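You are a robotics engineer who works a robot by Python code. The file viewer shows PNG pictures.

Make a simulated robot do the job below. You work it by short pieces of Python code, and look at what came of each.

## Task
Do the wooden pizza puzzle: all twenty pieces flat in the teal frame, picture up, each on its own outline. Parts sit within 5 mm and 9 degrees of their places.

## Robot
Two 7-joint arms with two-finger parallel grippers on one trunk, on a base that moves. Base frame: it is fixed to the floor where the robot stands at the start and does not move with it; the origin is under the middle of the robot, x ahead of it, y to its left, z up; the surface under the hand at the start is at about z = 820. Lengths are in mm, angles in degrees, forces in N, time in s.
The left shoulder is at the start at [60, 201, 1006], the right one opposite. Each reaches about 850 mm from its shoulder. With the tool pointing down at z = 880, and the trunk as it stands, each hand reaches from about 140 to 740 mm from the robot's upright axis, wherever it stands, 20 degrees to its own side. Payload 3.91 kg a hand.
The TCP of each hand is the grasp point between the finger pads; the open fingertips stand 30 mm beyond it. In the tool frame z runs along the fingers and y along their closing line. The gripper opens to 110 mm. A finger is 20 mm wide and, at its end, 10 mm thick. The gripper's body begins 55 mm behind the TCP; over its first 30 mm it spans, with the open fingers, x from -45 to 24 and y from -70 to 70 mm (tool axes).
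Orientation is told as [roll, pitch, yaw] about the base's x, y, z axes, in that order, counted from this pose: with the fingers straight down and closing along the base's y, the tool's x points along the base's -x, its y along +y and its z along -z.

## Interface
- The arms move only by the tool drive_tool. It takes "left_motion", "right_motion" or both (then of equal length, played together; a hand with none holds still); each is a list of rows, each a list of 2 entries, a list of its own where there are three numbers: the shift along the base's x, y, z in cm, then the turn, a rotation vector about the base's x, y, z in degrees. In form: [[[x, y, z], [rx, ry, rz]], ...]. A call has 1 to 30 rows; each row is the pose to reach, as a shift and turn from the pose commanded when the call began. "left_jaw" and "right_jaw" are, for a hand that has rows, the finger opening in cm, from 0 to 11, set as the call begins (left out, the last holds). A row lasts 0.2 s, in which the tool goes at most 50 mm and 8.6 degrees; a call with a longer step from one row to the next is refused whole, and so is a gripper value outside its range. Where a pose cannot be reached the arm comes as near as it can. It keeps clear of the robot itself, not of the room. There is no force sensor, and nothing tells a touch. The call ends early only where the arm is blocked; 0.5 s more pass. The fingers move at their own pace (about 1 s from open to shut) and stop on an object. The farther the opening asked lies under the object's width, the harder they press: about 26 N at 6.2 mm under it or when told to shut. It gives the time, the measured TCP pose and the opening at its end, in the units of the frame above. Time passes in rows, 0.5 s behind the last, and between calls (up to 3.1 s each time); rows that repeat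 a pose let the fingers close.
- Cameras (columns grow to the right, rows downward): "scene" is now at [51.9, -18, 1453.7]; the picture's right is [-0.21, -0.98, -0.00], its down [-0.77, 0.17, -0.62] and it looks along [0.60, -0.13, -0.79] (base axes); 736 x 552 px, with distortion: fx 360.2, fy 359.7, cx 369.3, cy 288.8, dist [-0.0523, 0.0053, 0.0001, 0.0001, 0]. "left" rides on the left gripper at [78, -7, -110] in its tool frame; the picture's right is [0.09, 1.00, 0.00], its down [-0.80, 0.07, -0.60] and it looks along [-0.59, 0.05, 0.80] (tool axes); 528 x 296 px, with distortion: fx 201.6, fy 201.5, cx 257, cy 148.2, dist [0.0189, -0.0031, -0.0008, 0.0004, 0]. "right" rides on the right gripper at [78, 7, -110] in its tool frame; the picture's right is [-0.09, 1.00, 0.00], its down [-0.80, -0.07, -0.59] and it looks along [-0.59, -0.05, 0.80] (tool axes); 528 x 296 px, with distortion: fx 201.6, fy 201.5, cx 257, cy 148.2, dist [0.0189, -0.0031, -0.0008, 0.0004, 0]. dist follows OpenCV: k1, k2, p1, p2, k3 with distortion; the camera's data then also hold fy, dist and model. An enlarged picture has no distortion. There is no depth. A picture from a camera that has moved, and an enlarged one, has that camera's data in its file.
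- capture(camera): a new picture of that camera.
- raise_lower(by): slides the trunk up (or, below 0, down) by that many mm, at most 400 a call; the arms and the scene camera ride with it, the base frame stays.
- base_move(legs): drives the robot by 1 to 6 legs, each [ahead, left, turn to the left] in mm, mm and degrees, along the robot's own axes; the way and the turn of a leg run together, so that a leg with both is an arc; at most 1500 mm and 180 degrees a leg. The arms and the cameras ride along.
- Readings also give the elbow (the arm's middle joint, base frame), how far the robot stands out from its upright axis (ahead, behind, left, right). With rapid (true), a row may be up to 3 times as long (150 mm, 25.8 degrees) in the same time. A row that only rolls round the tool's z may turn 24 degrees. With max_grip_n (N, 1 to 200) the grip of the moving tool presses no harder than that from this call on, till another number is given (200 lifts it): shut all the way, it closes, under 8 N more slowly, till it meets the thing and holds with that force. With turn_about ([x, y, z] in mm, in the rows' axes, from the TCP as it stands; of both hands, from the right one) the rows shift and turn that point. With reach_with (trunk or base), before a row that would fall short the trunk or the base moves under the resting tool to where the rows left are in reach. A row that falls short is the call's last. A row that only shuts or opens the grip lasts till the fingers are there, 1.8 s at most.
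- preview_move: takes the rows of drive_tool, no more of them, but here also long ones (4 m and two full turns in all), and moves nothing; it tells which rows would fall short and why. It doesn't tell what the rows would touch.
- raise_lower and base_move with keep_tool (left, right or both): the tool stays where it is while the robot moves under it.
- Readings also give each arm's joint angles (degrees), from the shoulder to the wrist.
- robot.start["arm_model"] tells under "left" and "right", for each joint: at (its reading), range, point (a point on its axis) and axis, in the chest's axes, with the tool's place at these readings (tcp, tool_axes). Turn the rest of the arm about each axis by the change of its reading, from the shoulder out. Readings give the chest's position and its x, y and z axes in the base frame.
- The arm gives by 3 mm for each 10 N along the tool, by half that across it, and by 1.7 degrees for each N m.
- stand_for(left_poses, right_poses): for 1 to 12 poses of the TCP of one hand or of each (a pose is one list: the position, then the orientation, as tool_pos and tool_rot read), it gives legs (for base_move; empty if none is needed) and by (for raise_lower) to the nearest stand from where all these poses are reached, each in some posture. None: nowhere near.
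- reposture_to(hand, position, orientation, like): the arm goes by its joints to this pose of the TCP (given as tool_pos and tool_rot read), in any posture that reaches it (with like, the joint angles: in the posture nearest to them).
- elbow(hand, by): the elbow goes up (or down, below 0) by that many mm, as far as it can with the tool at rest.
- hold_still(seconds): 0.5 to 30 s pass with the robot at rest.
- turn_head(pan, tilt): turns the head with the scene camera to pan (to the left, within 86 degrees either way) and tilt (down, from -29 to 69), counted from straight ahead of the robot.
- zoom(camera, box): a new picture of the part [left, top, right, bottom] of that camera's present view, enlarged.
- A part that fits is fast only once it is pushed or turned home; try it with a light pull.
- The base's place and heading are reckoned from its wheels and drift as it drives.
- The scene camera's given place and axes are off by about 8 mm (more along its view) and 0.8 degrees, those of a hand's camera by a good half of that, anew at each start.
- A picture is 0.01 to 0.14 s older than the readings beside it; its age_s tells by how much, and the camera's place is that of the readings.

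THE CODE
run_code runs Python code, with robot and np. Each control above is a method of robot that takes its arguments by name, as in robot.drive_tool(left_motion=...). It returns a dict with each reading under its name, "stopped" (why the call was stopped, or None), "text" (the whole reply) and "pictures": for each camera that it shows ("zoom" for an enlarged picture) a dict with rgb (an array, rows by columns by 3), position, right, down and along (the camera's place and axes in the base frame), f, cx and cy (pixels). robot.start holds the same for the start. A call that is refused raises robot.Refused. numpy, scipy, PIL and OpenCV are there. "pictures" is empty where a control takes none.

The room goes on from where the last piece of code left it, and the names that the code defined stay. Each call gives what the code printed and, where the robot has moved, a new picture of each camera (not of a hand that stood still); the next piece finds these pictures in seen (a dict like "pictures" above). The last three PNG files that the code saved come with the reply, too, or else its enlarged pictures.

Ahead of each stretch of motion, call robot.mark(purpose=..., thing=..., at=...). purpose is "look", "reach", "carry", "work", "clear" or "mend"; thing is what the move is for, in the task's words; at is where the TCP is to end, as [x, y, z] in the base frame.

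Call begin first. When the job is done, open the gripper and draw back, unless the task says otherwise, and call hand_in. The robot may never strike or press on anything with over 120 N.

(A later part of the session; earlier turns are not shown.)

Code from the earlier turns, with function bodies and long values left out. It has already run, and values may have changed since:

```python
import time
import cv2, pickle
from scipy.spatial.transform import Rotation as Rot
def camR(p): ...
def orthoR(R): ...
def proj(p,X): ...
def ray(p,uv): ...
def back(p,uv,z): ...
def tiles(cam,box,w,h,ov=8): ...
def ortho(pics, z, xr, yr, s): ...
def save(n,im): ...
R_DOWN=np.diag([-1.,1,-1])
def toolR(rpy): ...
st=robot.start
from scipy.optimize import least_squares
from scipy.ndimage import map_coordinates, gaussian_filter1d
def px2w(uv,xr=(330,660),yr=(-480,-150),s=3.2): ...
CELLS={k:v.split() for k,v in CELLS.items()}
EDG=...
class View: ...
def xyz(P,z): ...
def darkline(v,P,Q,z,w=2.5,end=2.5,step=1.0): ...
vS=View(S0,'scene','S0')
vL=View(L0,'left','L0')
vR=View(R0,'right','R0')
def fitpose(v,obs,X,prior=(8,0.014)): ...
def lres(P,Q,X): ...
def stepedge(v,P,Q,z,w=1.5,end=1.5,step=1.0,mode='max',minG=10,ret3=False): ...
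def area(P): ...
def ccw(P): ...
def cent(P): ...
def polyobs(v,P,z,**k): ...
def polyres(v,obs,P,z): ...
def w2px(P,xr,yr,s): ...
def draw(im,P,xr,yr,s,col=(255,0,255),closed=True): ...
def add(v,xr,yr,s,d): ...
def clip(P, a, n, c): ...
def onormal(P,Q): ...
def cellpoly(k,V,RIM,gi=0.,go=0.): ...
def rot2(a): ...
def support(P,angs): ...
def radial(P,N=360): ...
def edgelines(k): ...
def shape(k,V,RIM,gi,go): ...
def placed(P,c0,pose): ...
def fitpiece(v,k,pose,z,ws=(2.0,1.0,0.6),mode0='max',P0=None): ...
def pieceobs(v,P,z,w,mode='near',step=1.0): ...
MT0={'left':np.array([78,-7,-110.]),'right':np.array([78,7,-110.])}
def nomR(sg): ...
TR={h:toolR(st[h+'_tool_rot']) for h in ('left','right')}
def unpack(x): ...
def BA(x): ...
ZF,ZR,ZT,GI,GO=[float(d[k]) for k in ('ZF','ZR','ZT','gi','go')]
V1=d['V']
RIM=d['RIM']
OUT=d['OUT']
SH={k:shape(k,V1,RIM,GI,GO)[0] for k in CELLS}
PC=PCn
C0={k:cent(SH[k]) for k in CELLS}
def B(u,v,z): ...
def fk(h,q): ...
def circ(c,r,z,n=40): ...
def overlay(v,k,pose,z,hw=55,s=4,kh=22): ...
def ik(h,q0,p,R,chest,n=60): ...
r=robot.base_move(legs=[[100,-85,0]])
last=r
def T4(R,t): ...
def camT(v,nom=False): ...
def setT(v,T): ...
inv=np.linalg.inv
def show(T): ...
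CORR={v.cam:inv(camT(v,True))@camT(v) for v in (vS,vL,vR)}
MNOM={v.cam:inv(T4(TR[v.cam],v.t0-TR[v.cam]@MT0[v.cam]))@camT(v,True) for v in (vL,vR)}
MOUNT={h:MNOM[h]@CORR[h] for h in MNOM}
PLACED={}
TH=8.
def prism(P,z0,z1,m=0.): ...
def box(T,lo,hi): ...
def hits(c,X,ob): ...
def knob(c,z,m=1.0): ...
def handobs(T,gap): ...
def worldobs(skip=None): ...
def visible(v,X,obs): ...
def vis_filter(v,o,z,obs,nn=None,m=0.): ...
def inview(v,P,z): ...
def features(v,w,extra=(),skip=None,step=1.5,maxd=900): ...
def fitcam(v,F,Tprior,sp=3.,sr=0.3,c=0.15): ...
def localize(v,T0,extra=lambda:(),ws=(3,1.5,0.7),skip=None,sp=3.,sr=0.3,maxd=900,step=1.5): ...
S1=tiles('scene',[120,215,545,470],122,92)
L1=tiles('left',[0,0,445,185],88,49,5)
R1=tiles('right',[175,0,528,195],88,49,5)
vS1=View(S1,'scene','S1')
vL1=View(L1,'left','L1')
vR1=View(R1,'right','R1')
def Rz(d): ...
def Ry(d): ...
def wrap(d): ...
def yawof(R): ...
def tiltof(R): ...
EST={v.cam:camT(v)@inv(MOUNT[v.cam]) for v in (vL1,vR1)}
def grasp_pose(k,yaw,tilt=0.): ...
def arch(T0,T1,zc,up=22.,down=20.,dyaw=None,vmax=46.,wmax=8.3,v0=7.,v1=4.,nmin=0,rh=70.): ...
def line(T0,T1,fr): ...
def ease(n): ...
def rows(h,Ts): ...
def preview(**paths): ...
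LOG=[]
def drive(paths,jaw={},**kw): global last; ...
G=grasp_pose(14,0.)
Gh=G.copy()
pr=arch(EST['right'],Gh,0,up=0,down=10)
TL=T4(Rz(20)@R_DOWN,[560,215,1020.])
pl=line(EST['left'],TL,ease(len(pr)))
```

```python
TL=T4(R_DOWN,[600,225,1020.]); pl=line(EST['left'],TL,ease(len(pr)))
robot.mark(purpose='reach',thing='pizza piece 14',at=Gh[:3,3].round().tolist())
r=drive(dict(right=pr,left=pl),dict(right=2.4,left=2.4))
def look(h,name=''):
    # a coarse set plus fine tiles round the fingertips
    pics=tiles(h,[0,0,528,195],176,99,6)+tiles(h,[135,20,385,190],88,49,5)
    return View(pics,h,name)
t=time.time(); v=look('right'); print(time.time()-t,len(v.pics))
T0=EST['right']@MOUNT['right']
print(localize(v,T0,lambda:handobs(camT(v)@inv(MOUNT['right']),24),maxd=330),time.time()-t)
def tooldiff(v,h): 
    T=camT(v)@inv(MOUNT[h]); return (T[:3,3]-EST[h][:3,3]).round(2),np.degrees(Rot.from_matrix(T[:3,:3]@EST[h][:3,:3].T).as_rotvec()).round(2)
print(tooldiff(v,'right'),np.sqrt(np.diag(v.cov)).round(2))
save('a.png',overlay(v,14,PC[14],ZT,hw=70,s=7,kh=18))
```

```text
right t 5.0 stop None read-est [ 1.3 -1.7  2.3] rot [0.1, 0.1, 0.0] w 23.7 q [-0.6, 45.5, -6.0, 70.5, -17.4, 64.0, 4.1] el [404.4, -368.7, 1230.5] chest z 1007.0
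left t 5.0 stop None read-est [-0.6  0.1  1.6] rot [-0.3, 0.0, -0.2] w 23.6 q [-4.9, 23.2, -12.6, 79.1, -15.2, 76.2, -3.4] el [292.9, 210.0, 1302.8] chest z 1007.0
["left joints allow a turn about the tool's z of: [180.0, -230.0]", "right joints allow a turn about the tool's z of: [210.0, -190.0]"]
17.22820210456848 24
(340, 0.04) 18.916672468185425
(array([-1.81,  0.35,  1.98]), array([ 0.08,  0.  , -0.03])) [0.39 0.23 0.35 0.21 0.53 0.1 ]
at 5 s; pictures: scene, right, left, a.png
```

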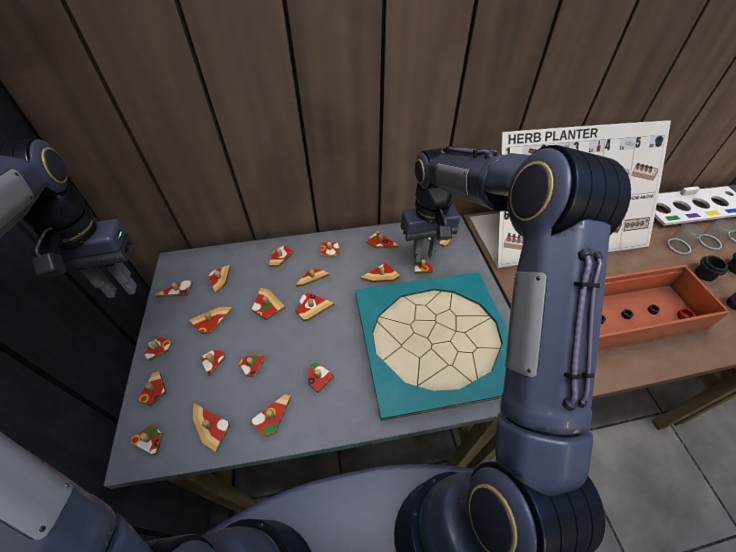

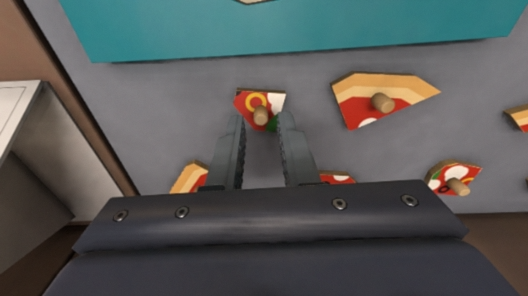

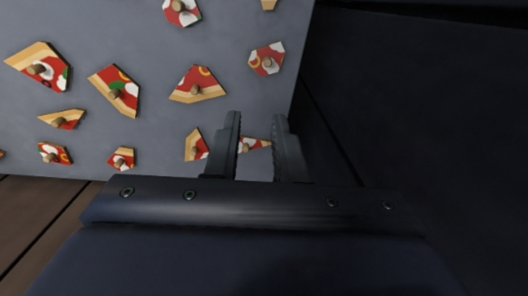

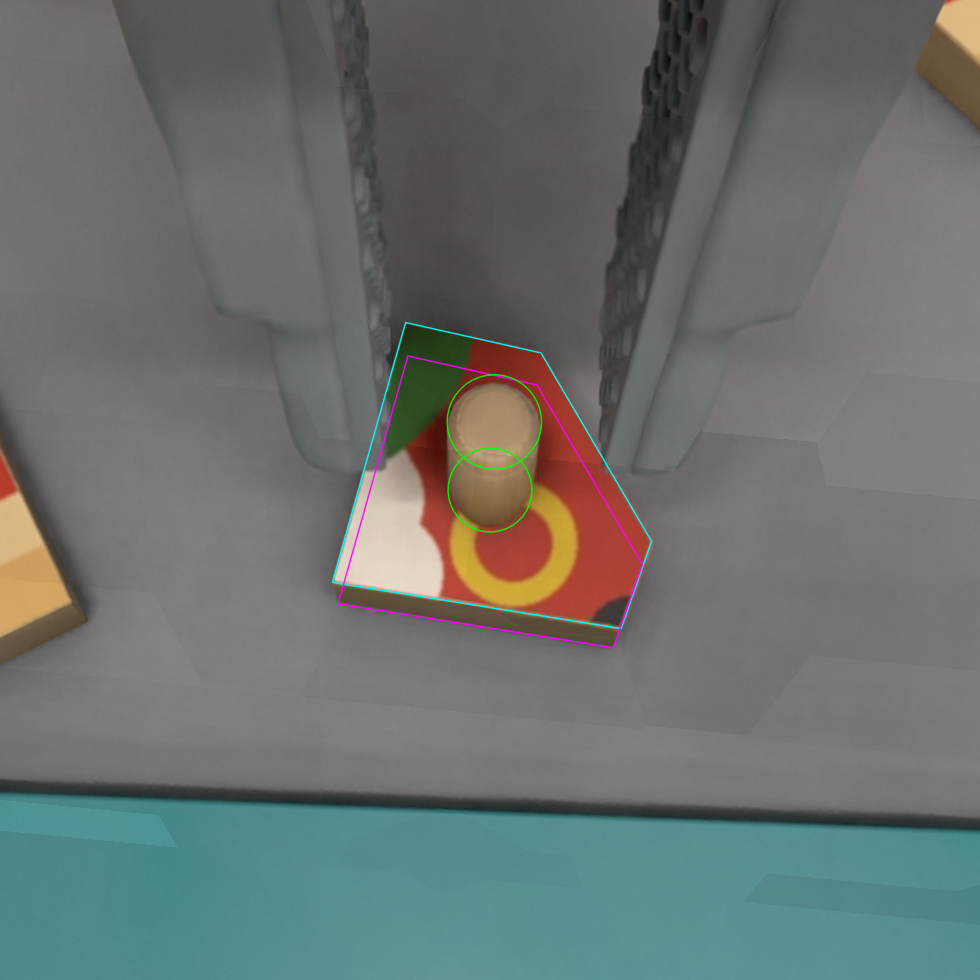

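```python
def adopt(v,h): 
    LOG.append((h,EST[h].copy(),camT(v)@inv(MOUNT[h]),dict(last,pictures=None))); EST[h]=camT(v)@inv(MOUNT[h])
adopt(v,'right')
robot.mark(purpose='reach',thing='pizza piece 14',at=G[:3,3].round().tolist())
r=drive(dict(right=line(EST['right'],G,[.4,.8,1])))
def look(h,name='',fine=True):
    pics=tiles(h,[10,0,518,190],176,99,6)+(tiles(h,[135,30,385,175],88,49,3) if fine else [])
    return View(pics,h,name)
v=look('right'); T0=EST['right']@MOUNT['right']
print(localize(v,T0,lambda:handobs(camT(v)@inv(MOUNT['right']),24),ws=(2,1.2,.6),maxd=330),tooldiff(v,'right'))
vpre=v
r=drive(dict(right=[EST['right']]),dict(right=0.6))
v=look('right'); 
print(localize(v,T0,lambda:handobs(camT(v)@inv(MOUNT['right']),12),ws=(2,1.2,.6),maxd=330,skip=14),tooldiff(v,'right'))
save('a.png',np.hstack([overlay(q,14,PC[14],ZT,hw=45,s=8,kh=18) for q in (vpre,v)]))
```

```text
right t 6.0 stop None read-est [ 2.1 -1.4 -0.9] rot [0.1, 0.1, 0.0] w 23.7 q [0.3, 47.9, -6.2, 71.1, -17.6, 60.7, 4.2] el [413.4, -372.3, 1217.6] chest z 1007.0
["right joints allow a turn about the tool's z of: [210.0, -190.0]"]
(249, 0.027) (array([-0.24,  0.08, -0.83]), array([ 0.09,  0.09, -0.03]))
right t 7.2 stop None read-est [ 1.7 -1.1 -0.5] rot [0.0, 0.0, 0.0] w 10.8 q [0.1, 47.8, -6.3, 71.4, -17.7, 60.5, 4.3] el [409.7, -367.9, 1219.6] chest z 1007.0
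["right joints allow a turn about the tool's z of: [210.0, -190.0]"]
(218, 0.03) (array([-0.82,  0.15, -0.51]), array([-0.05, -0.01, -0.05]))
at 7 s; pictures: scene, right, a.png
```

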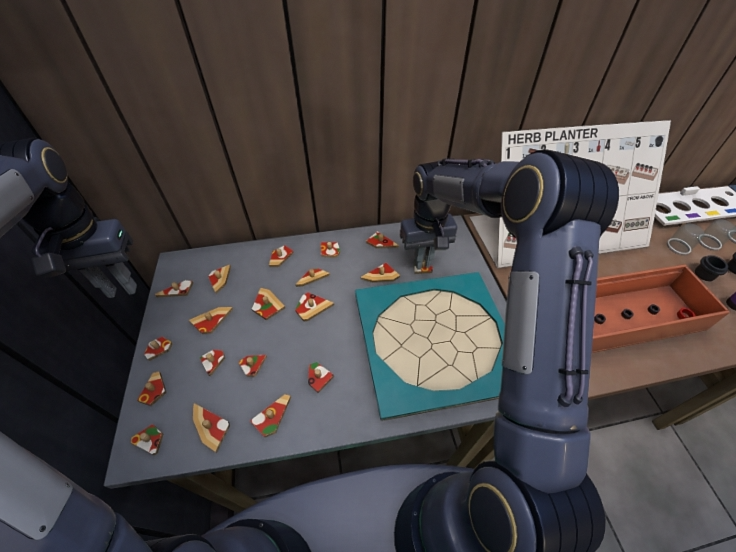

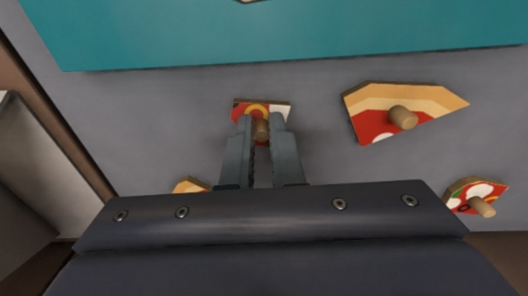

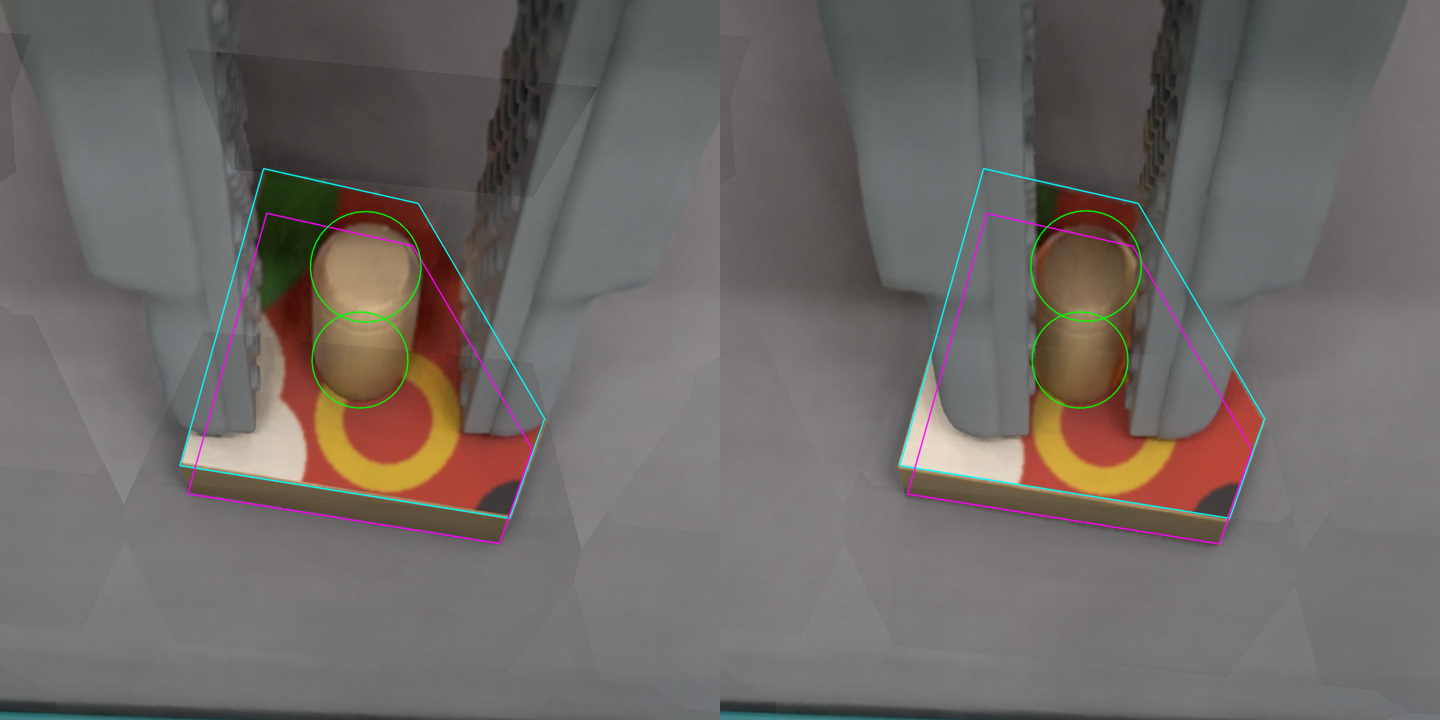

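```python
def handobs(T,gap):
    g=gap/2; o=[]
    for s in (-1,1):
        ys=sorted([s*(g-0.8),s*(g+11.3)]); o.append(box(T,[-10.5,ys[0],0],[10.5,ys[1],30.3]))
        ys=sorted([s*(g-0.8),s*(g+16.5)]); o.append(box(T,[-12,ys[0],-60],[12,ys[1],9]))
    o.append(box(T,[-60,-85,-100],[27,85,-53])); return o
def poseT(p,z): return T4(Rz(np.degrees(p['a'])),np.r_[p['c'],z])
def fitheld(v,k,Tcp,gap=11,ws=(1.5,0.8,0.5),sig=(1.5,1.5,1.5)):
    # Tcp: piece (top centroid) in camera frame; returns refined Tcp
    keep=camT(v); setT(v,inv(Tcp)); P0=SH[k]-C0[k]
    ob=handobs(inv(Tcp)@inv(MOUNT[v.cam]),gap)+[knob(np.zeros(2),0)]; x=np.zeros(3)
    pl=lambda x:P0@rot2(np.radians(x[2])).T+x[:2]
    for it,w in enumerate(ws):
        P=pl(x); obs=[vis_filter(v,o,0,ob,onormal(P[i],P[(i+1)%len(P)]),0.5) for i,o in enumerate(pieceobs(v,P,0,w,'max' if w>1.1 else 'near',0.5))]
        c=max(.12,w/4)
        def f(x): e=polyres(v,obs,pl(x),0); return np.r_[np.sign(e)*c*np.sqrt(np.log1p((e/c)**2))/0.25*0.35,x/np.array(sig)]
        r=least_squares(f,x); x=r.x
    e=polyres(v,obs,pl(x),0); sd=np.sqrt(np.diag(inv(r.jac.T@r.jac)))
    info=f'held d={x.round(2)} sd={sd.round(2)} n={[len(o) for o in obs]} med={np.median(np.abs(e)):.2f} per-edge={[round(float(np.median(lres(pl(x)[i],pl(x)[(i+1)%len(P0)],v.back(o,0)[:,:2]))),2) for i,o in enumerate(obs) if len(o)>3]}'
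    setT(v,keep); return Tcp@T4(Rz(x[2]),[x[0],x[1],0]),info
HELD={}
Tcp,info=fitheld(vpre,14,inv(camT(vpre))@poseT(PC[14],ZT),24); print(info)
Tcp,info=fitheld(v,14,inv(camT(v))@poseT(PC[14],ZT)); print(info)
print('piece in tool',show(MOUNT['right']@Tcp@T4(R_DOWN,[0,0,0])))
HELD['right']=(14,Tcp); del PC[14]
def place_pose(h,dz=0.,off=(0,0)):
    k,Tcp=HELD[h]; return T4(np.eye(3),np.r_[C0[k]+off,ZF+TH+dz])@inv(MOUNT[h]@Tcp)
Hh=place_pose('right',12)
p=arch(EST['right'],Hh,922,up=22,down=16); print(len(p),preview(right=p))
robot.mark(purpose='carry',thing='pizza piece 14',at=place_pose('right')[:3,3].round().tolist())
r=drive(dict(right=p))
def heldobs(v,h):
    k,Tcp=HELD[h]; T=camT(v)@Tcp; P=(xyz(SH[k]-C0[k],0)@T[:3,:3].T+T[:3,3])
    return handobs(camT(v)@inv(MOUNT[h]),11)+[prism(P[:,:2],T[2,3]-TH-.5,T[2,3]+.5,1.0),knob(T[:2,3],T[2,3])]
v=look('right')
print(localize(v,EST['right']@MOUNT['right'],lambda:heldobs(v,'right'),maxd=330),tooldiff(v,'right'),np.sqrt(np.diag(v.cov)).round(2))
Tcp2,info=fitheld(v,14,Tcp); print(info)
def heldpic(v,h,hw=60,s=7):
    k,Tcp=HELD[h]; c=C0[k]; xr=(c[0]-hw,c[0]+hw); yr=(c[1]-hw,c[1]+hw); z=ZF+TH
    im=v.ortho(z,xr,yr,s); T=camT(v)@Tcp
    D=lambda X,col,cl=True: draw(im,v.back(v.norm(X),z),xr,yr,s,col,cl)
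    for e in EDG:
        X=xyz([V1[e[0]],V1[e[1]]],ZF)
        if np.abs(X[:,:2]-c).max()<130 and not all(j in PLACED for j in CELLS if e[0] in CELLS[j] and e[1] in CELLS[j]): D(X,(0,0,255),False)
    D(xyz(RIM,ZR),(255,0,255))
    for j,p in PLACED.items():
        if np.linalg.norm(C0[j]-c)<110: D(xyz(placed(SH[j],C0[j],p),z),(0,255,0))
    D(xyz(SH[k]-C0[k],0)@T[:3,:3].T+T[:3,3],(0,255,255)); return im
save('a.png',heldpic(v,'right'))
```

```text
held d=[ 0.07 -0.05 -0.69] sd=[0.1  0.19 0.46] n=[11, 12, 18, 3, 73] med=0.07 per-edge=[0.04, -0.09, 0.03, 0.0]
held d=[-0.27  0.12 -0.76] sd=[0.1  0.15 0.45] n=[14, 10, 11, 23, 73] med=0.07 per-edge=[-0.11, 0.1, 0.09, -0.01, 0.03]
piece in tool ([-0.53, -0.02, 31.99], [-0.05, 0.01, -4.22])
9 every row is in reach
right t 9.3 stop None read-est [ 3.2 -0.6 -0.3] rot [-0.1, 0.1, -4.0] w 10.8 q [-8.3, 29.1, -9.1, 104.3, -20.9, 49.0, 18.5] el [321.2, -369.5, 1290.8] chest z 1007.0
["right joints allow a turn about the tool's z of: [220.0, -210.0]"]
(722, 0.045) (array([ 0.69,  0.66, -0.56]), array([0.03, 0.22, 0.28])) [0.14 0.08 0.06 0.08 0.17 0.04]
held d=[ 0.23 -0.03  0.63] sd=[0.09 0.15 0.43] n=[15, 9, 17, 22, 73] med=0.04 per-edge=[0.04, -0.15, -0.16, -0.02, -0.03]
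at 9 s; pictures: scene, right, a.png
```

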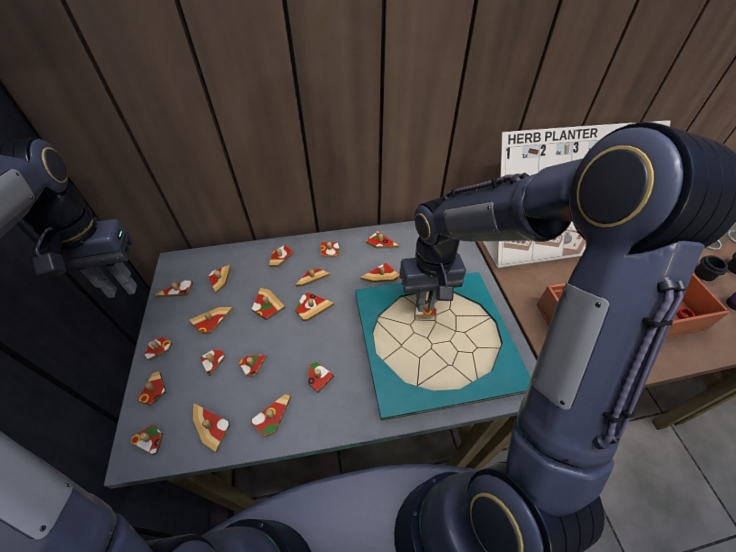

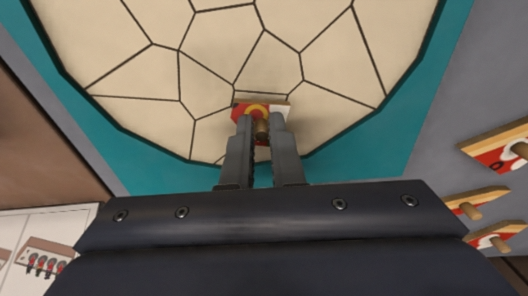

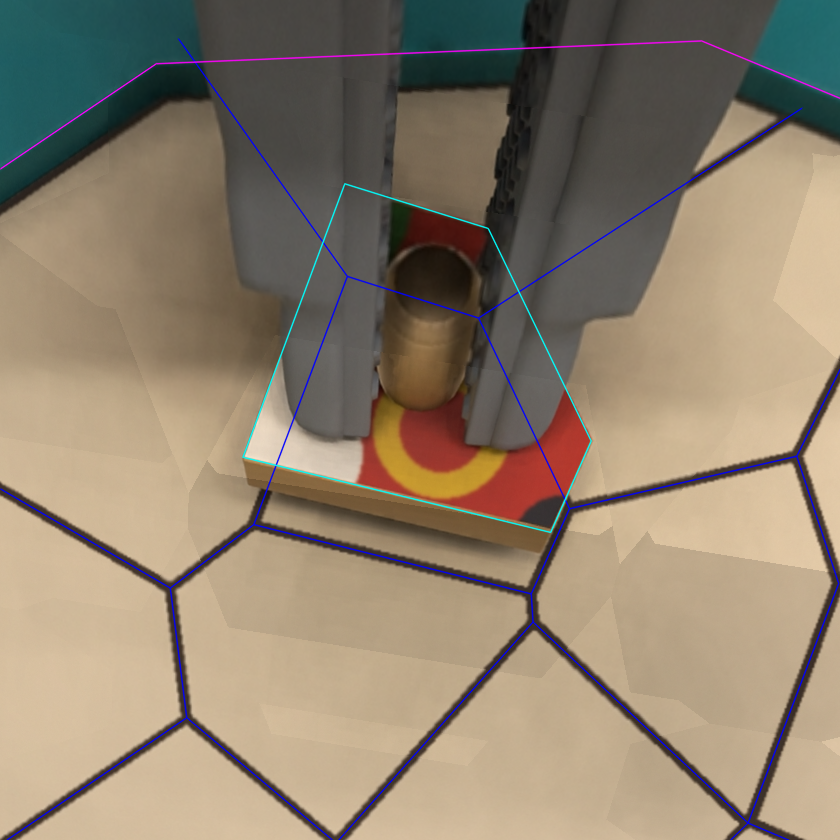

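```python
vh=v
def strip(v,Tcp,k,i,w=2.0,s=20):
    keep=camT(v); setT(v,inv(Tcp)); P=SH[k]-C0[k]; A,B_=P[i],P[(i+1)%len(P)]; L=np.linalg.norm(B_-A); d=(B_-A)/L; n=onormal(A,B_)
    ss=np.arange(-2,L+2,1/s*1.5); tt=np.arange(-w,w,1/s/2)
    I,ok=v.prof(xyz(A+ss[:,None,None]*d+tt[None,:,None]*n,0)); setT(v,keep)
    im=I.transpose(1,0,2).clip(0,255).astype(np.uint8).copy(); im[len(tt)//2,::6]=(0,255,255); return im
Tpre=inv(camT(vpre))@poseT(dict(c=G[:3,3][:2]*0+ (poseT(dict(c=np.zeros(2),a=0),0)[:2,3]),a=0),0)
Ta,_=fitheld(vpre,14,Tcp,24)
save('a.png',cv2.resize(np.vstack([strip(vpre,Ta,14,4),strip(vh,Tcp,14,4),strip(vh,Tcp2,14,4)]),None,fx=2,fy=2))
z=robot.zoom(camera='right',box=[218,88,306,137])['pictures']['zoom']; save('b.png',cv2.resize(z['rgb'],None,fx=2.5,fy=2.5,interpolation=cv2.INTER_CUBIC))
```

```text
at 9 s; pictures: a.png, b.png
```

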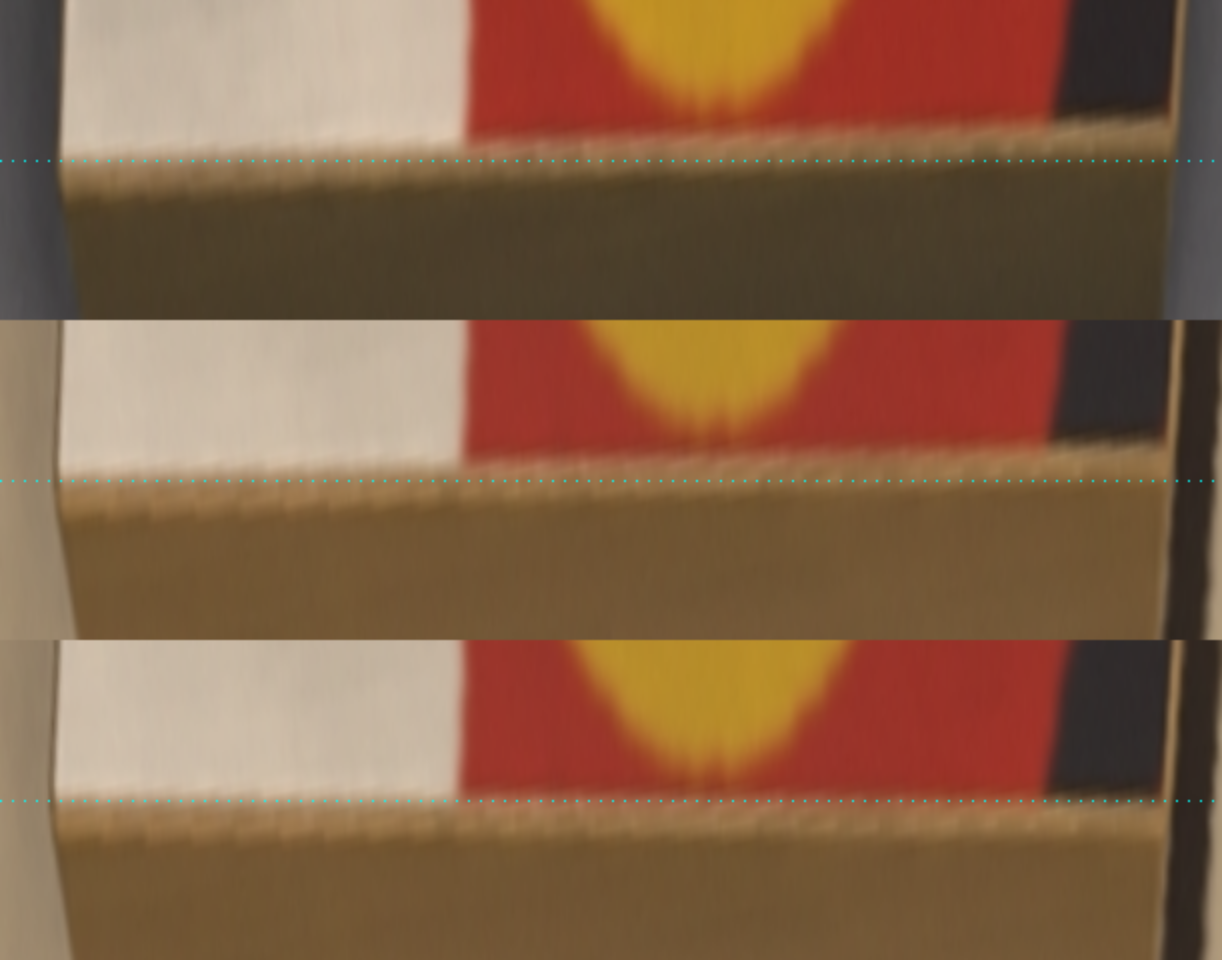

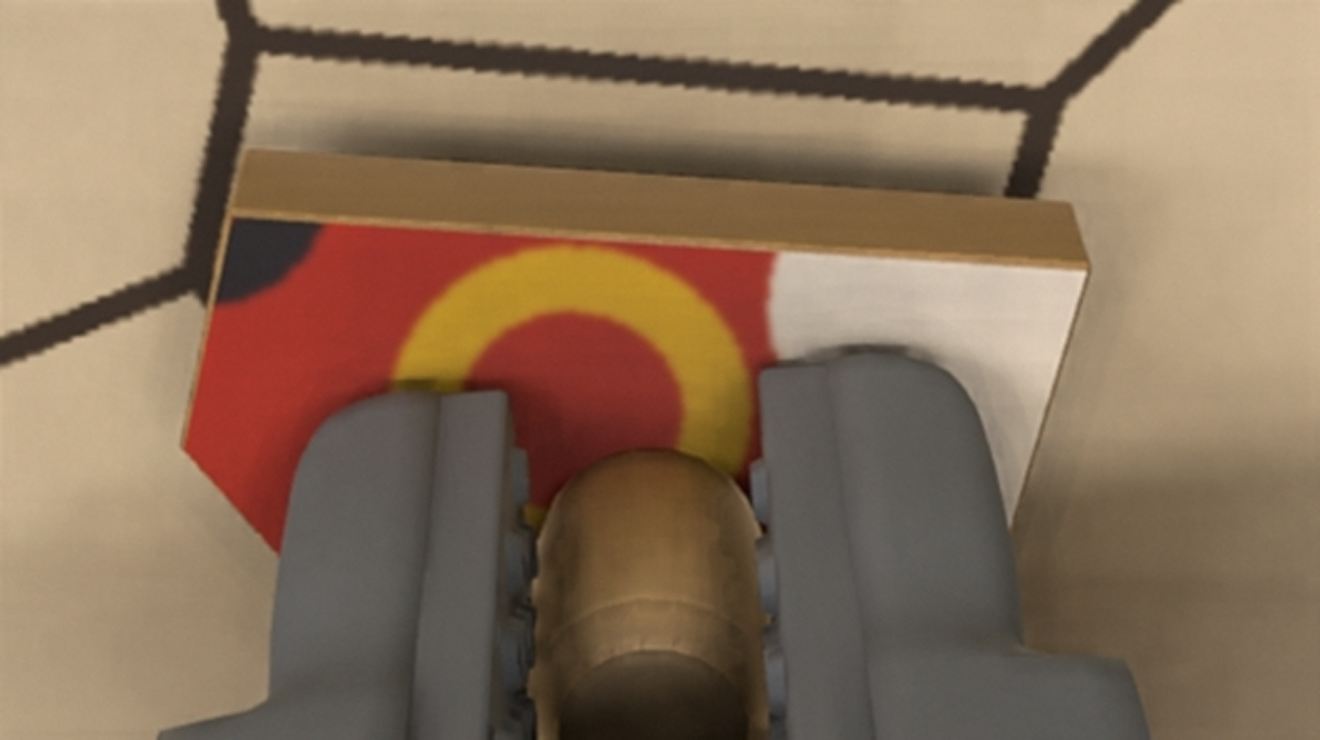

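```python
def stepedge(v,P,Q,z,w=1.5,end=1.5,step=1.0,mode='max',minG=10):
    L=np.linalg.norm(Q-P)
    if L<2*end+0.5: return np.zeros((0,2))
    d=(Q-P)/L; nn=np.array([d[1],-d[0]]); ss=np.arange(end,L-end,step); tt=np.arange(-w-.5,w+.51,0.05)
    I=0
    for o in (-.25,0,.25):
        a,ok=v.prof(xyz(P+(ss[:,None,None]+o)*d+tt[None,:,None]*nn,z)); I=I+a/3
        okk=ok if o<0 else okk&ok
    G=gaussian_filter1d(I,1.5 if mode=='first' else 3,axis=1,order=1)/0.05; g=np.linalg.norm(G,axis=-1); out=[]
    for i in np.where(okk)[0]:
        a=g[i]; pk=np.where((a[10:-10]>a[9:-11])&(a[10:-10]>=a[11:-9])&(a[10:-10]>minG))[0]+10
        if not len(pk): continue
        if mode=='max': j=pk[np.argmax(a[pk])]
        elif mode=='last': j=pk[a[pk]>0.2*a[pk].max()][-1]
        elif mode=='first':
            pk=pk[(a[pk]>0.25*a[pk].max())&(a[pk]>30)]
            if not len(pk): continue
            j=pk[0]
        elif mode=='near': pk=pk[a[pk]>0.3*a[pk].max()]; j=pk[np.argmin(np.abs(tt[pk]))]
        c=tt[j]+0.05*0.5*(a[j-1]-a[j+1])/(a[j-1]-2*a[j]+a[j+1])
        out.append(P+ss[i]*d+c*nn)
    return v.norm(xyz(np.array(out),z)) if out else np.zeros((0,2))
def pieceobs(v,P,z,w,mode='near',step=1.0):
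    out=[]
    for i in range(len(P)):
        A,B=P[i],P[(i+1)%len(P)]; o=stepedge(v,A,B,z,w=w,mode='first' if mode=='near' else mode,step=step,minG=12)
        if len(o):
            X=v.back(o,z); X[:,:2]-=onormal(A,B)*0.7
            I,ok=v.prof(X[:,None,:]); I=I[:,0]; mx=I.max(1); mn=I.min(1)
            o=o[ok&(((mx-mn)>35)|((mn>105)&(I[:,0]>I[:,2]-3))|((mx<55)&(w<0.9)))]
        out.append(o)
    return out
def fitinset(v,k,T,gap):
    keep=camT(v); setT(v,inv(T)@keep); ob=handobs(camT(v)@inv(MOUNT[v.cam]),gap)+[knob(np.zeros(2),0)]
    pl=lambda x:(shape(k,V1,RIM,x[3],x[4])[0]-C0[k])@rot2(np.radians(x[2])).T+x[:2]; x=np.array([0,0,0,.8,1.])
    for w in (1.,.7,.6):
        P=pl(x); obs=[vis_filter(v,o,0,ob,onormal(P[i],P[(i+1)%len(P)]),0.5) for i,o in enumerate(pieceobs(v,P,0,w,'near',0.5))]
        x=least_squares(lambda x:np.r_[polyres(v,obs,pl(x),0),(x[3:]-[.8,1])*.1],x,loss='cauchy',f_scale=.1).x
    print(v.name,k,x.round(2),[len(o) for o in obs],np.median(np.abs(polyres(v,obs,pl(x),0))).round(3)); setT(v,keep)
fitinset(vpre,14,camT(vpre)@Ta,24); fitinset(vh,14,camT(vh)@Tcp2,11); fitinset(vpre,11,poseT(PC[11],ZT),24)
for k in (12,8,20,15,13,10,3,19): fitinset(vS1,k,poseT(PC[k],ZT),24) if 0 else None
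for k in (19,15,10,13,7): fitinset(vL1,k,poseT(PC[k],ZT),110)
```

```text
14 [ 0.18 -0.06  0.83  0.74  1.  ] [17, 13, 34, 2, 78] 0.034
 14 [-0.03  0.08  0.02  0.73  1.  ] [21, 9, 18, 22, 78] 0.021
 11 [ 0.04 -0.42 -0.    1.06  0.44] [54, 90, 32, 92, 0, 112] 0.048
L1 19 [0.07 0.04 0.15 0.73 1.  ] [47, 79, 0, 79, 25, 32] 0.049
L1 15 [ 0.1  -0.   -0.44  0.71  1.  ] [69, 33, 63, 22, 2, 79] 0.065
L1 10 [-0.68  0.47  0.04  0.41  1.59] [118, 38, 112, 72, 90] 0.051
L1 13 [-0.13 -0.03 -0.03  0.7   0.81] [25, 71, 60, 10, 133, 129] 0.041
L1 7 [ 0.03 -0.26 -0.06  0.87  1.45] [17, 77, 48, 59, 87] 0.062
at 9 s; pictures: none, as the robot has not moved
```

```python
GI,GO=0.74,0.9
SH={k:shape(k,V1,RIM,GI,GO)[0] for k in CELLS}; C0={k:cent(SH[k]) for k in CELLS}
# refresh loose poses with the steadier edge finder, averaged over the views in hand
for k in list(PC):
    est=[]
    for q in (vS,vS1,vL,vL1,vR,vR1):
        if not inview(q,placed(SH[k],C0[k],PC[k]),ZT): continue
        po,obs,e=fitpiece(q,k,PC[k],ZT,ws=(.9,.7),mode0='near'); L=np.linalg.norm(SH[k]-np.roll(SH[k],1,0),axis=1).sum()
        if e<0.12 and sum(map(len,obs))>0.65*L: est.append(np.r_[po['c'],po['a']])
    if est:
        m=np.median(est,0); print(k,len(est),(m[:2]-PC[k]['c']).round(2),np.degrees(m[2]-PC[k]['a']).round(2),np.std(est,0).round(3)); PC[k]=dict(c=m[:2],a=m[2])
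def fitcam(v,F,Tprior,sp=3.,sr=0.3,c=0.15):
    A=np.concatenate([np.repeat(f[1][None],len(f[4]),0) for f in F]); Nn=np.concatenate([np.repeat(onormal(f[1],f[2])[None],len(f[4]),0) for f in F])
    Z=np.concatenate([np.full(len(f[4]),f[3]) for f in F]); O=np.concatenate([f[4] for f in F]); S=np.concatenate([np.full(len(f[4]),f[5]) for f in F])
    kk=sorted({f[0] for f in F if not isinstance(f[0],str)}); idx=np.concatenate([np.full(len(f[4]),kk.index(f[0]) if f[0] in kk else len(kk)) for f in F])
    cc=np.array([(PC[k] if k in PC else PLACED[k])['c'] for k in kk]+[[0,0]])[idx]; T0=camT(v)
    def rr(x):
        setT(v,T4(Rot.from_rotvec(x[3:6]/200).as_matrix()@T0[:3,:3],T0[:3,3]+x[:3]))
        X=v.back(O,Z)[:,:2]; q=np.r_[x[6:],0,0,0].reshape(-1,3)[idx]; dd=X-cc
        X=X-q[:,:2]-np.radians(q[:,2:])*np.c_[-dd[:,1],dd[:,0]]
        return ((X-A)*Nn).sum(1)
    def f(x):
        e=rr(x); o=np.sign(e)*c*np.sqrt(np.log1p((e/c)**2))/S*0.7
        return np.r_[o,(v.t-Tprior[:3,3])/sp,np.degrees(Rot.from_matrix(v.R.T@Tprior[:3,:3].T).as_rotvec())/sr,x[6:]/0.2]
    r=least_squares(f,np.zeros(6+3*len(kk))); e=rr(r.x); v.cov=inv(r.jac.T@r.jac)[:6,:6]; v.dp={k:r.x[6+3*i:9+3*i].round(2) for i,k in enumerate(kk)}; return e
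v=vh
print(localize(v,camT(v),lambda:heldobs(v,'right'),ws=(.7,),maxd=330),tooldiff(v,'right'))
Tcp,info=fitheld(v,14,Tcp2,ws=(.7,.5)); print(info); HELD['right']=(14,Tcp); adopt(v,'right')
def perr(v,h):
    k,Tcp=HELD[h]; T=camT(v)@Tcp; return (T[:3,3]-np.r_[C0[k],ZF+TH]).round(2),np.degrees(Rot.from_matrix(T[:3,:3]).as_rotvec()).round(2)
print('piece off',perr(v,'right'))
Pp=place_pose('right',0.3); Pa=place_pose('right',8.5)
r=drive(dict(right=[Pa]+line(Pa,Pp,[.6,1])))
v=look('right')
print(localize(v,EST['right']@MOUNT['right'],lambda:heldobs(v,'right'),ws=(1.5,.7),maxd=330),tooldiff(v,'right'))
Tcp2,info=fitheld(v,14,Tcp,ws=(.7,.5)); print(info); print('piece off',perr(v,'right'))
save('a.png',heldpic(v,'right'))
```

```text
1 3 [ 0.04 -0.04] -0.13 [0.029 0.03  0.002]
2 2 [-0.07 -0.1 ] -0.17 [0.129 0.09  0.001]
3 4 [ 0.12 -0.03] -0.02 [0.033 0.148 0.003]
8 3 [0.03 0.11] -0.12 [0.031 0.04  0.001]
10 4 [0.36 0.06] -0.04 [0.128 0.062 0.001]
11 4 [-0.1   0.04] 0.07 [0.109 0.125 0.002]
12 4 [ 0.19 -0.14] -0.06 [0.104 0.073 0.001]
13 4 [ 0.07 -0.07] -0.04 [0.059 0.036 0.001]
15 6 [0.03 0.08] -0.42 [0.095 0.058 0.001]
16 2 [0.03 0.02] -0.01 [0.062 0.007 0.001]
17 3 [-0.   -0.06] -0.04 [0.022 0.082 0.001]
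19 5 [ 0.05 -0.12] 0.06 [0.087 0.077 0.002]
20 5 [ 0.13 -0.12] -0.32 [0.103 0.149 0.001]
4 1 [ 0.13 -0.19] -0.13 [0. 0. 0.]
6 3 [0.05 0.11] -0.04 [0.189 0.144 0.   ]
(721, 0.041) (array([ 0.71,  0.66, -0.58]), array([0.02, 0.24, 0.28]))
held d=[-0.03  0.07  0.01] sd=[0.08 0.13 0.38] n=[21, 9, 18, 22, 78] med=0.02 per-edge=[0.04, 0.01, -0.02, 0.02, 0.01]
piece off (array([ 0.77,  0.72, 11.42]), array([0.02, 0.24, 0.92]))
right t 10.3 stop None read-est [ 3.5 -2.  -0.9] rot [-0.1, -0.3, -5.0] w 10.8 q [-8.2, 30.1, -9.7, 105.2, -21.4, 46.6, 19.7] el [330.7, -368.5, 1290.1] chest z 1007.0
["right joints allow a turn about the tool's z of: [220.0, -220.0]"]
(668, 0.042) (array([ 0.12, -0.52,  0.08]), array([-0.12, -0.19, -0.08]))
held d=[0.   0.01 0.03] sd=[0.08 0.13 0.4 ] n=[18, 9, 20, 22, 74] med=0.03 per-edge=[0.06, 0.01, -0.02, 0.03, 0.0]
piece off (array([ 0.23, -0.59,  0.38]), array([-0.12, -0.19, -0.08]))
at 10 s; pictures: scene, right, a.png
```

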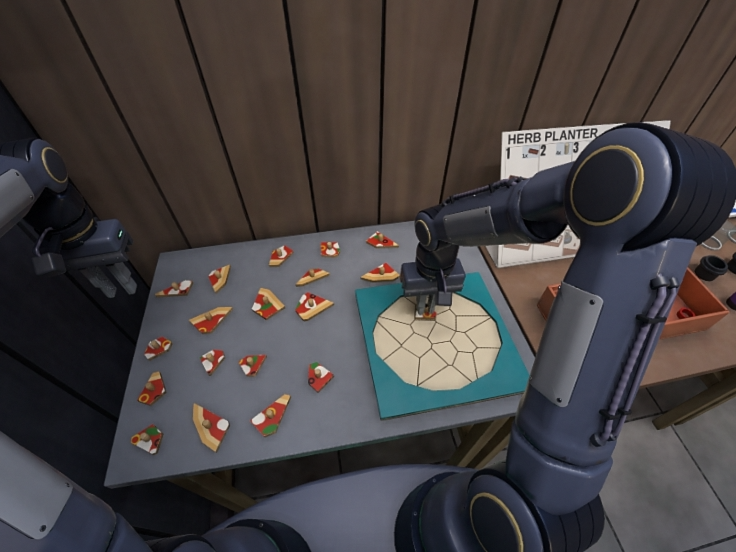

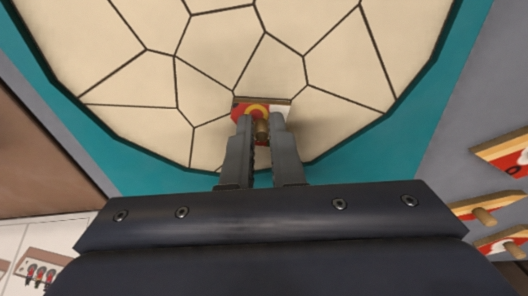

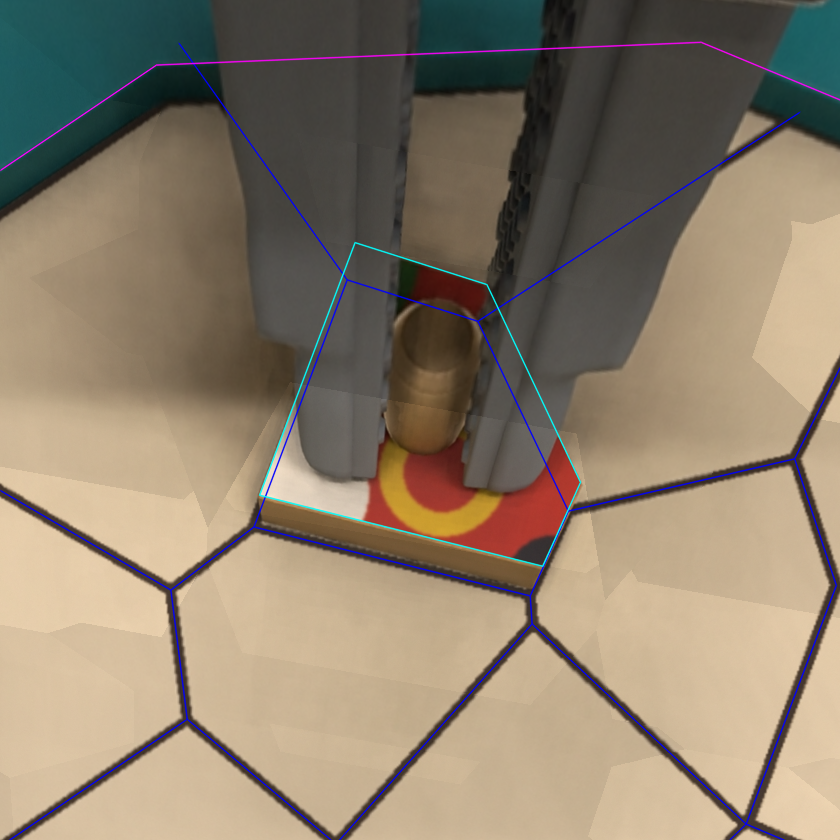

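```python
adopt(v,'right')
Pp=place_pose('right',0.0); Pp[:3,:3]=EST['right'][:3,:3]; Pp[:3,3]=EST['right'][:3,3]-perr(v,'right')[0]
r=drive(dict(right=[Pp]))
v=look('right')
print(localize(v,EST['right']@MOUNT['right'],lambda:heldobs(v,'right'),ws=(1.5,.7),maxd=330),tooldiff(v,'right'))
Tcp2,info=fitheld(v,14,Tcp,ws=(.7,.5)); print(info); print('piece off',perr(v,'right'))
```

```text
right t 10.7 stop None read-est [ 2.2 -0.3 -1.8] rot [-0.1, -0.3, -5.0] w 10.8 q [-8.2, 30.2, -9.7, 105.3, -21.4, 46.4, 19.7] el [329.0, -365.1, 1289.9] chest z 1007.0
["right joints allow a turn about the tool's z of: [220.0, -220.0]"]
(665, 0.043) (array([ 0.12, -0.26, -0.41]), array([0.01, 0.  , 0.  ]))
held d=[0.   0.01 0.03] sd=[0.08 0.13 0.38] n=[21, 9, 19, 22, 78] med=0.03 per-edge=[0.04, 0.02, -0.02, 0.03, 0.0]
piece off (array([ 0.11, -0.25, -0.41]), array([-0.11, -0.18, -0.08]))
at 11 s; pictures: scene, 284_zoom.png, 285_zoom.png, 286_zoom.png
```

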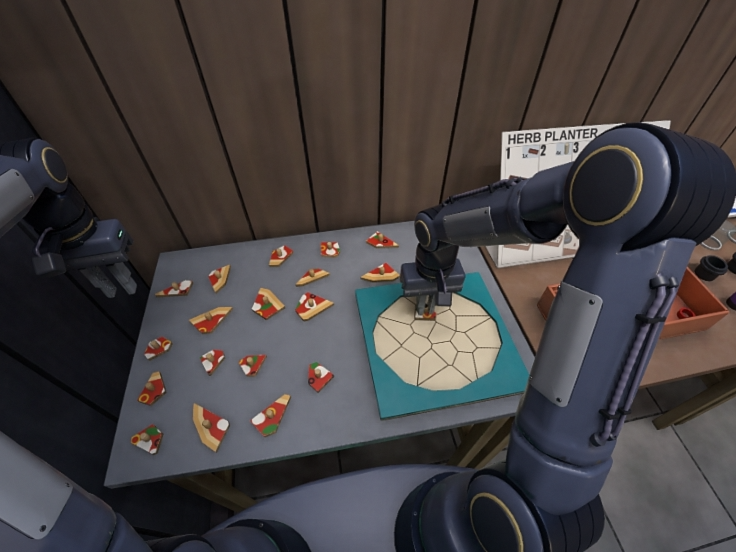

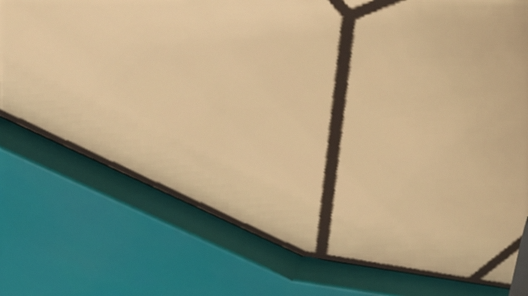

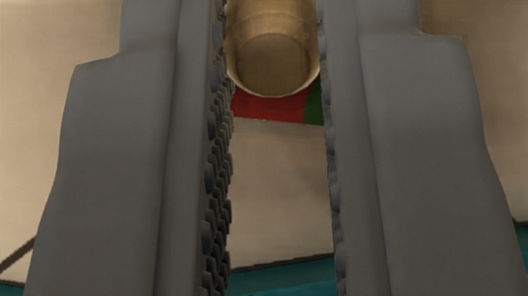

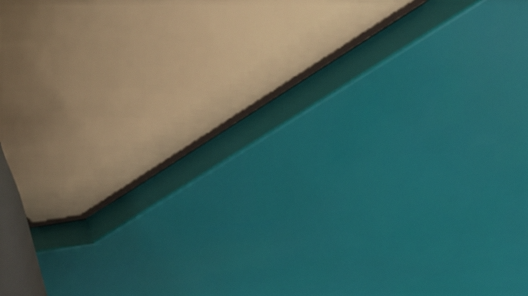

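```python
def fitplaced(v,k,pose,z,ob,freez=False,ws=(1.0,.7,.5)):
    x=np.zeros(4); pl=lambda x:placed(SH[k],C0[k],dict(c=pose['c']+x[:2],a=pose['a']+np.radians(x[2])))
    for w in ws:
        P=pl(x); obs=[vis_filter(v,o,z+x[3],ob,onormal(P[i],P[(i+1)%len(P)]),0.5) for i,o in enumerate(pieceobs(v,P,z+x[3],w,'near' if w<1.1 else 'max',0.5))]
        c=max(.1,w/4)
        def f(x): e=polyres(v,obs,pl(x),z+x[3]); return np.r_[np.sign(e)*c*np.sqrt(np.log1p((e/c)**2))/0.25*0.5,x/[1,1,1,3 if freez else .001]]
        r=least_squares(f,x); x=r.x
    e=polyres(v,obs,pl(x),z+x[3])
    return dict(c=pose['c']+x[:2],a=pose['a']+np.radians(x[2])),f'd={x.round(2)} sd={np.sqrt(np.diag(inv(r.jac.T@r.jac))).round(2)} n={[len(o) for o in obs]} med={np.median(np.abs(e)):.2f}'
OPEN=2.4
def release(h,v):
    k,Tcp=HELD[h]; T=camT(v)@Tcp; p0=dict(c=T[:2,3].copy(),a=np.arctan2(T[1,0],T[0,0]))
    robot.mark(purpose='clear',thing=f'pizza piece {k}',at=EST[h][:3,3].round().tolist())
    drive({h:[EST[h]]},{h:OPEN})
    PLACED[k]=p0; del HELD[h]
    v2=look(h); hb=lambda:handobs(camT(v2)@inv(MOUNT[h]),OPEN*10)
    print(localize(v2,camT(v),lambda:hb()+[knob(p0['c'],ZF+TH),prism(placed(SH[k],C0[k],p0),ZF-1,ZF+TH,.5)],ws=(1.0,.7),skip=k,maxd=330),tooldiff(v2,h),{j:q for j,q in v2.dp.items() if np.abs(q).max()>.25})
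    ob=hb()+[knob(p0['c'],ZF+TH)]
    print('free z',fitplaced(v2,k,p0,ZF+TH,ob,True)[1])
    PLACED[k],info=fitplaced(v2,k,p0,ZF+TH,ob); print(info)
    print('PLACED',k,(PLACED[k]['c']-C0[k]).round(2),np.degrees(PLACED[k]['a']).round(2)); adopt(v2,h)
    return v2
adopt(v,'right')
v2=release('right',v)
save('a.png',overlay(v2,14,PLACED[14],ZF+TH,hw=45,s=8,kh=18))
```

```text
right t 11.5 stop None read-est [ 2.   0.3 -1.1] rot [-0.1, -0.2, -5.0] w 24.1 q [-8.3, 30.2, -9.7, 105.3, -21.4, 46.6, 19.8] el [329.0, -365.1, 1289.9] chest z 1007.0
["right joints allow a turn about the tool's z of: [220.0, -220.0]"]
(661, 0.043) (array([-0.08,  0.41,  0.37]), array([-0.01,  0.06,  0.01])) {}
free z d=[ 0.09  0.3   0.12 -1.16] sd=[0.24 0.17 0.27 0.51] n=[17, 13, 20, 3, 77] med=0.03
d=[-0.4   0.56  0.22 -0.  ] sd=[0.07 0.11 0.27 0.  ] n=[16, 14, 21, 3, 77] med=0.05
PLACED 14 [-0.28  0.31] 0.14
at 12 s; pictures: scene, right, a.png
```

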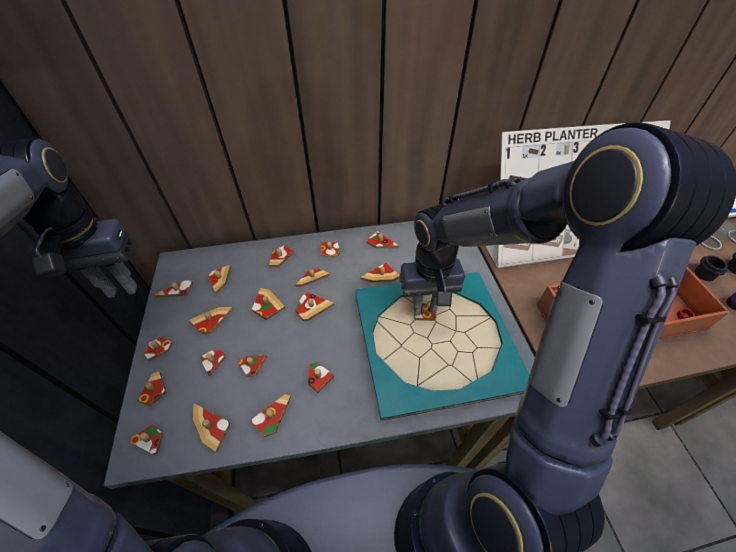

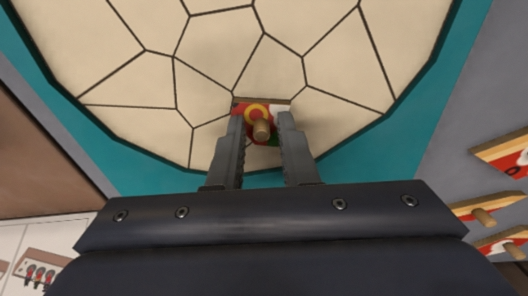

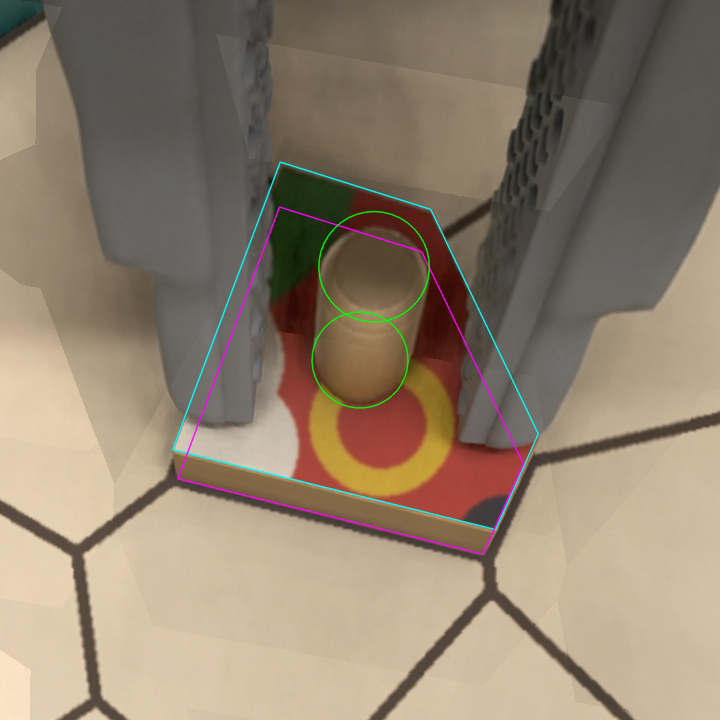

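```python
def sceneview(box=[350,270,535,420],ws=(2,1,.7)):
    v=View(tiles('scene',box,122,92),'scene','S'); print('scene',localize(v,camT(vS1),ws=ws),(v.t-vS1.t).round(1)); return v
p1=dict(seen['scene'],position=vS1.t,right=vS1.R[0],down=vS1.R[1],along=vS1.R[2])
print('card foot',back(p1,np.array([499.,267]),820).round(),back(p1,np.array([648.,247]),820).round(),'top',[back(p1,np.array([502.,131]),z).round() for z in (1000,1050,1100)])
p0=dict(st['pictures']['scene'],position=vS.t,right=vS.R[0],down=vS.R[1],along=vS.R[2])
def tri(ps,uvs):
    A=np.zeros((3,3));b=np.zeros(3)
    for p,uv in zip(ps,uvs):
        d=ray(p,np.array(uv,float)); d/=np.linalg.norm(d); M=np.eye(3)-np.outer(d,d); A+=M; b+=M@p['position']
    return np.linalg.solve(A,b).round()
print('top right',tri([p0,p1],[(669,99),(671,121)]))
G=grasp_pose(5,-5,6); p=arch(EST['right'],G,915,up=20,down=24); print(len(p),preview(right=p))
```

```text
card foot [ 646. -530.  820.] [ 627. -945.  820.] top [array([ 943., -628., 1000.]), array([ 856., -571., 1050.]), array([ 769., -513., 1100.])]
top right [ 748. -913. 1099.]
11 every row is in reach
at 12 s; pictures: scene
```

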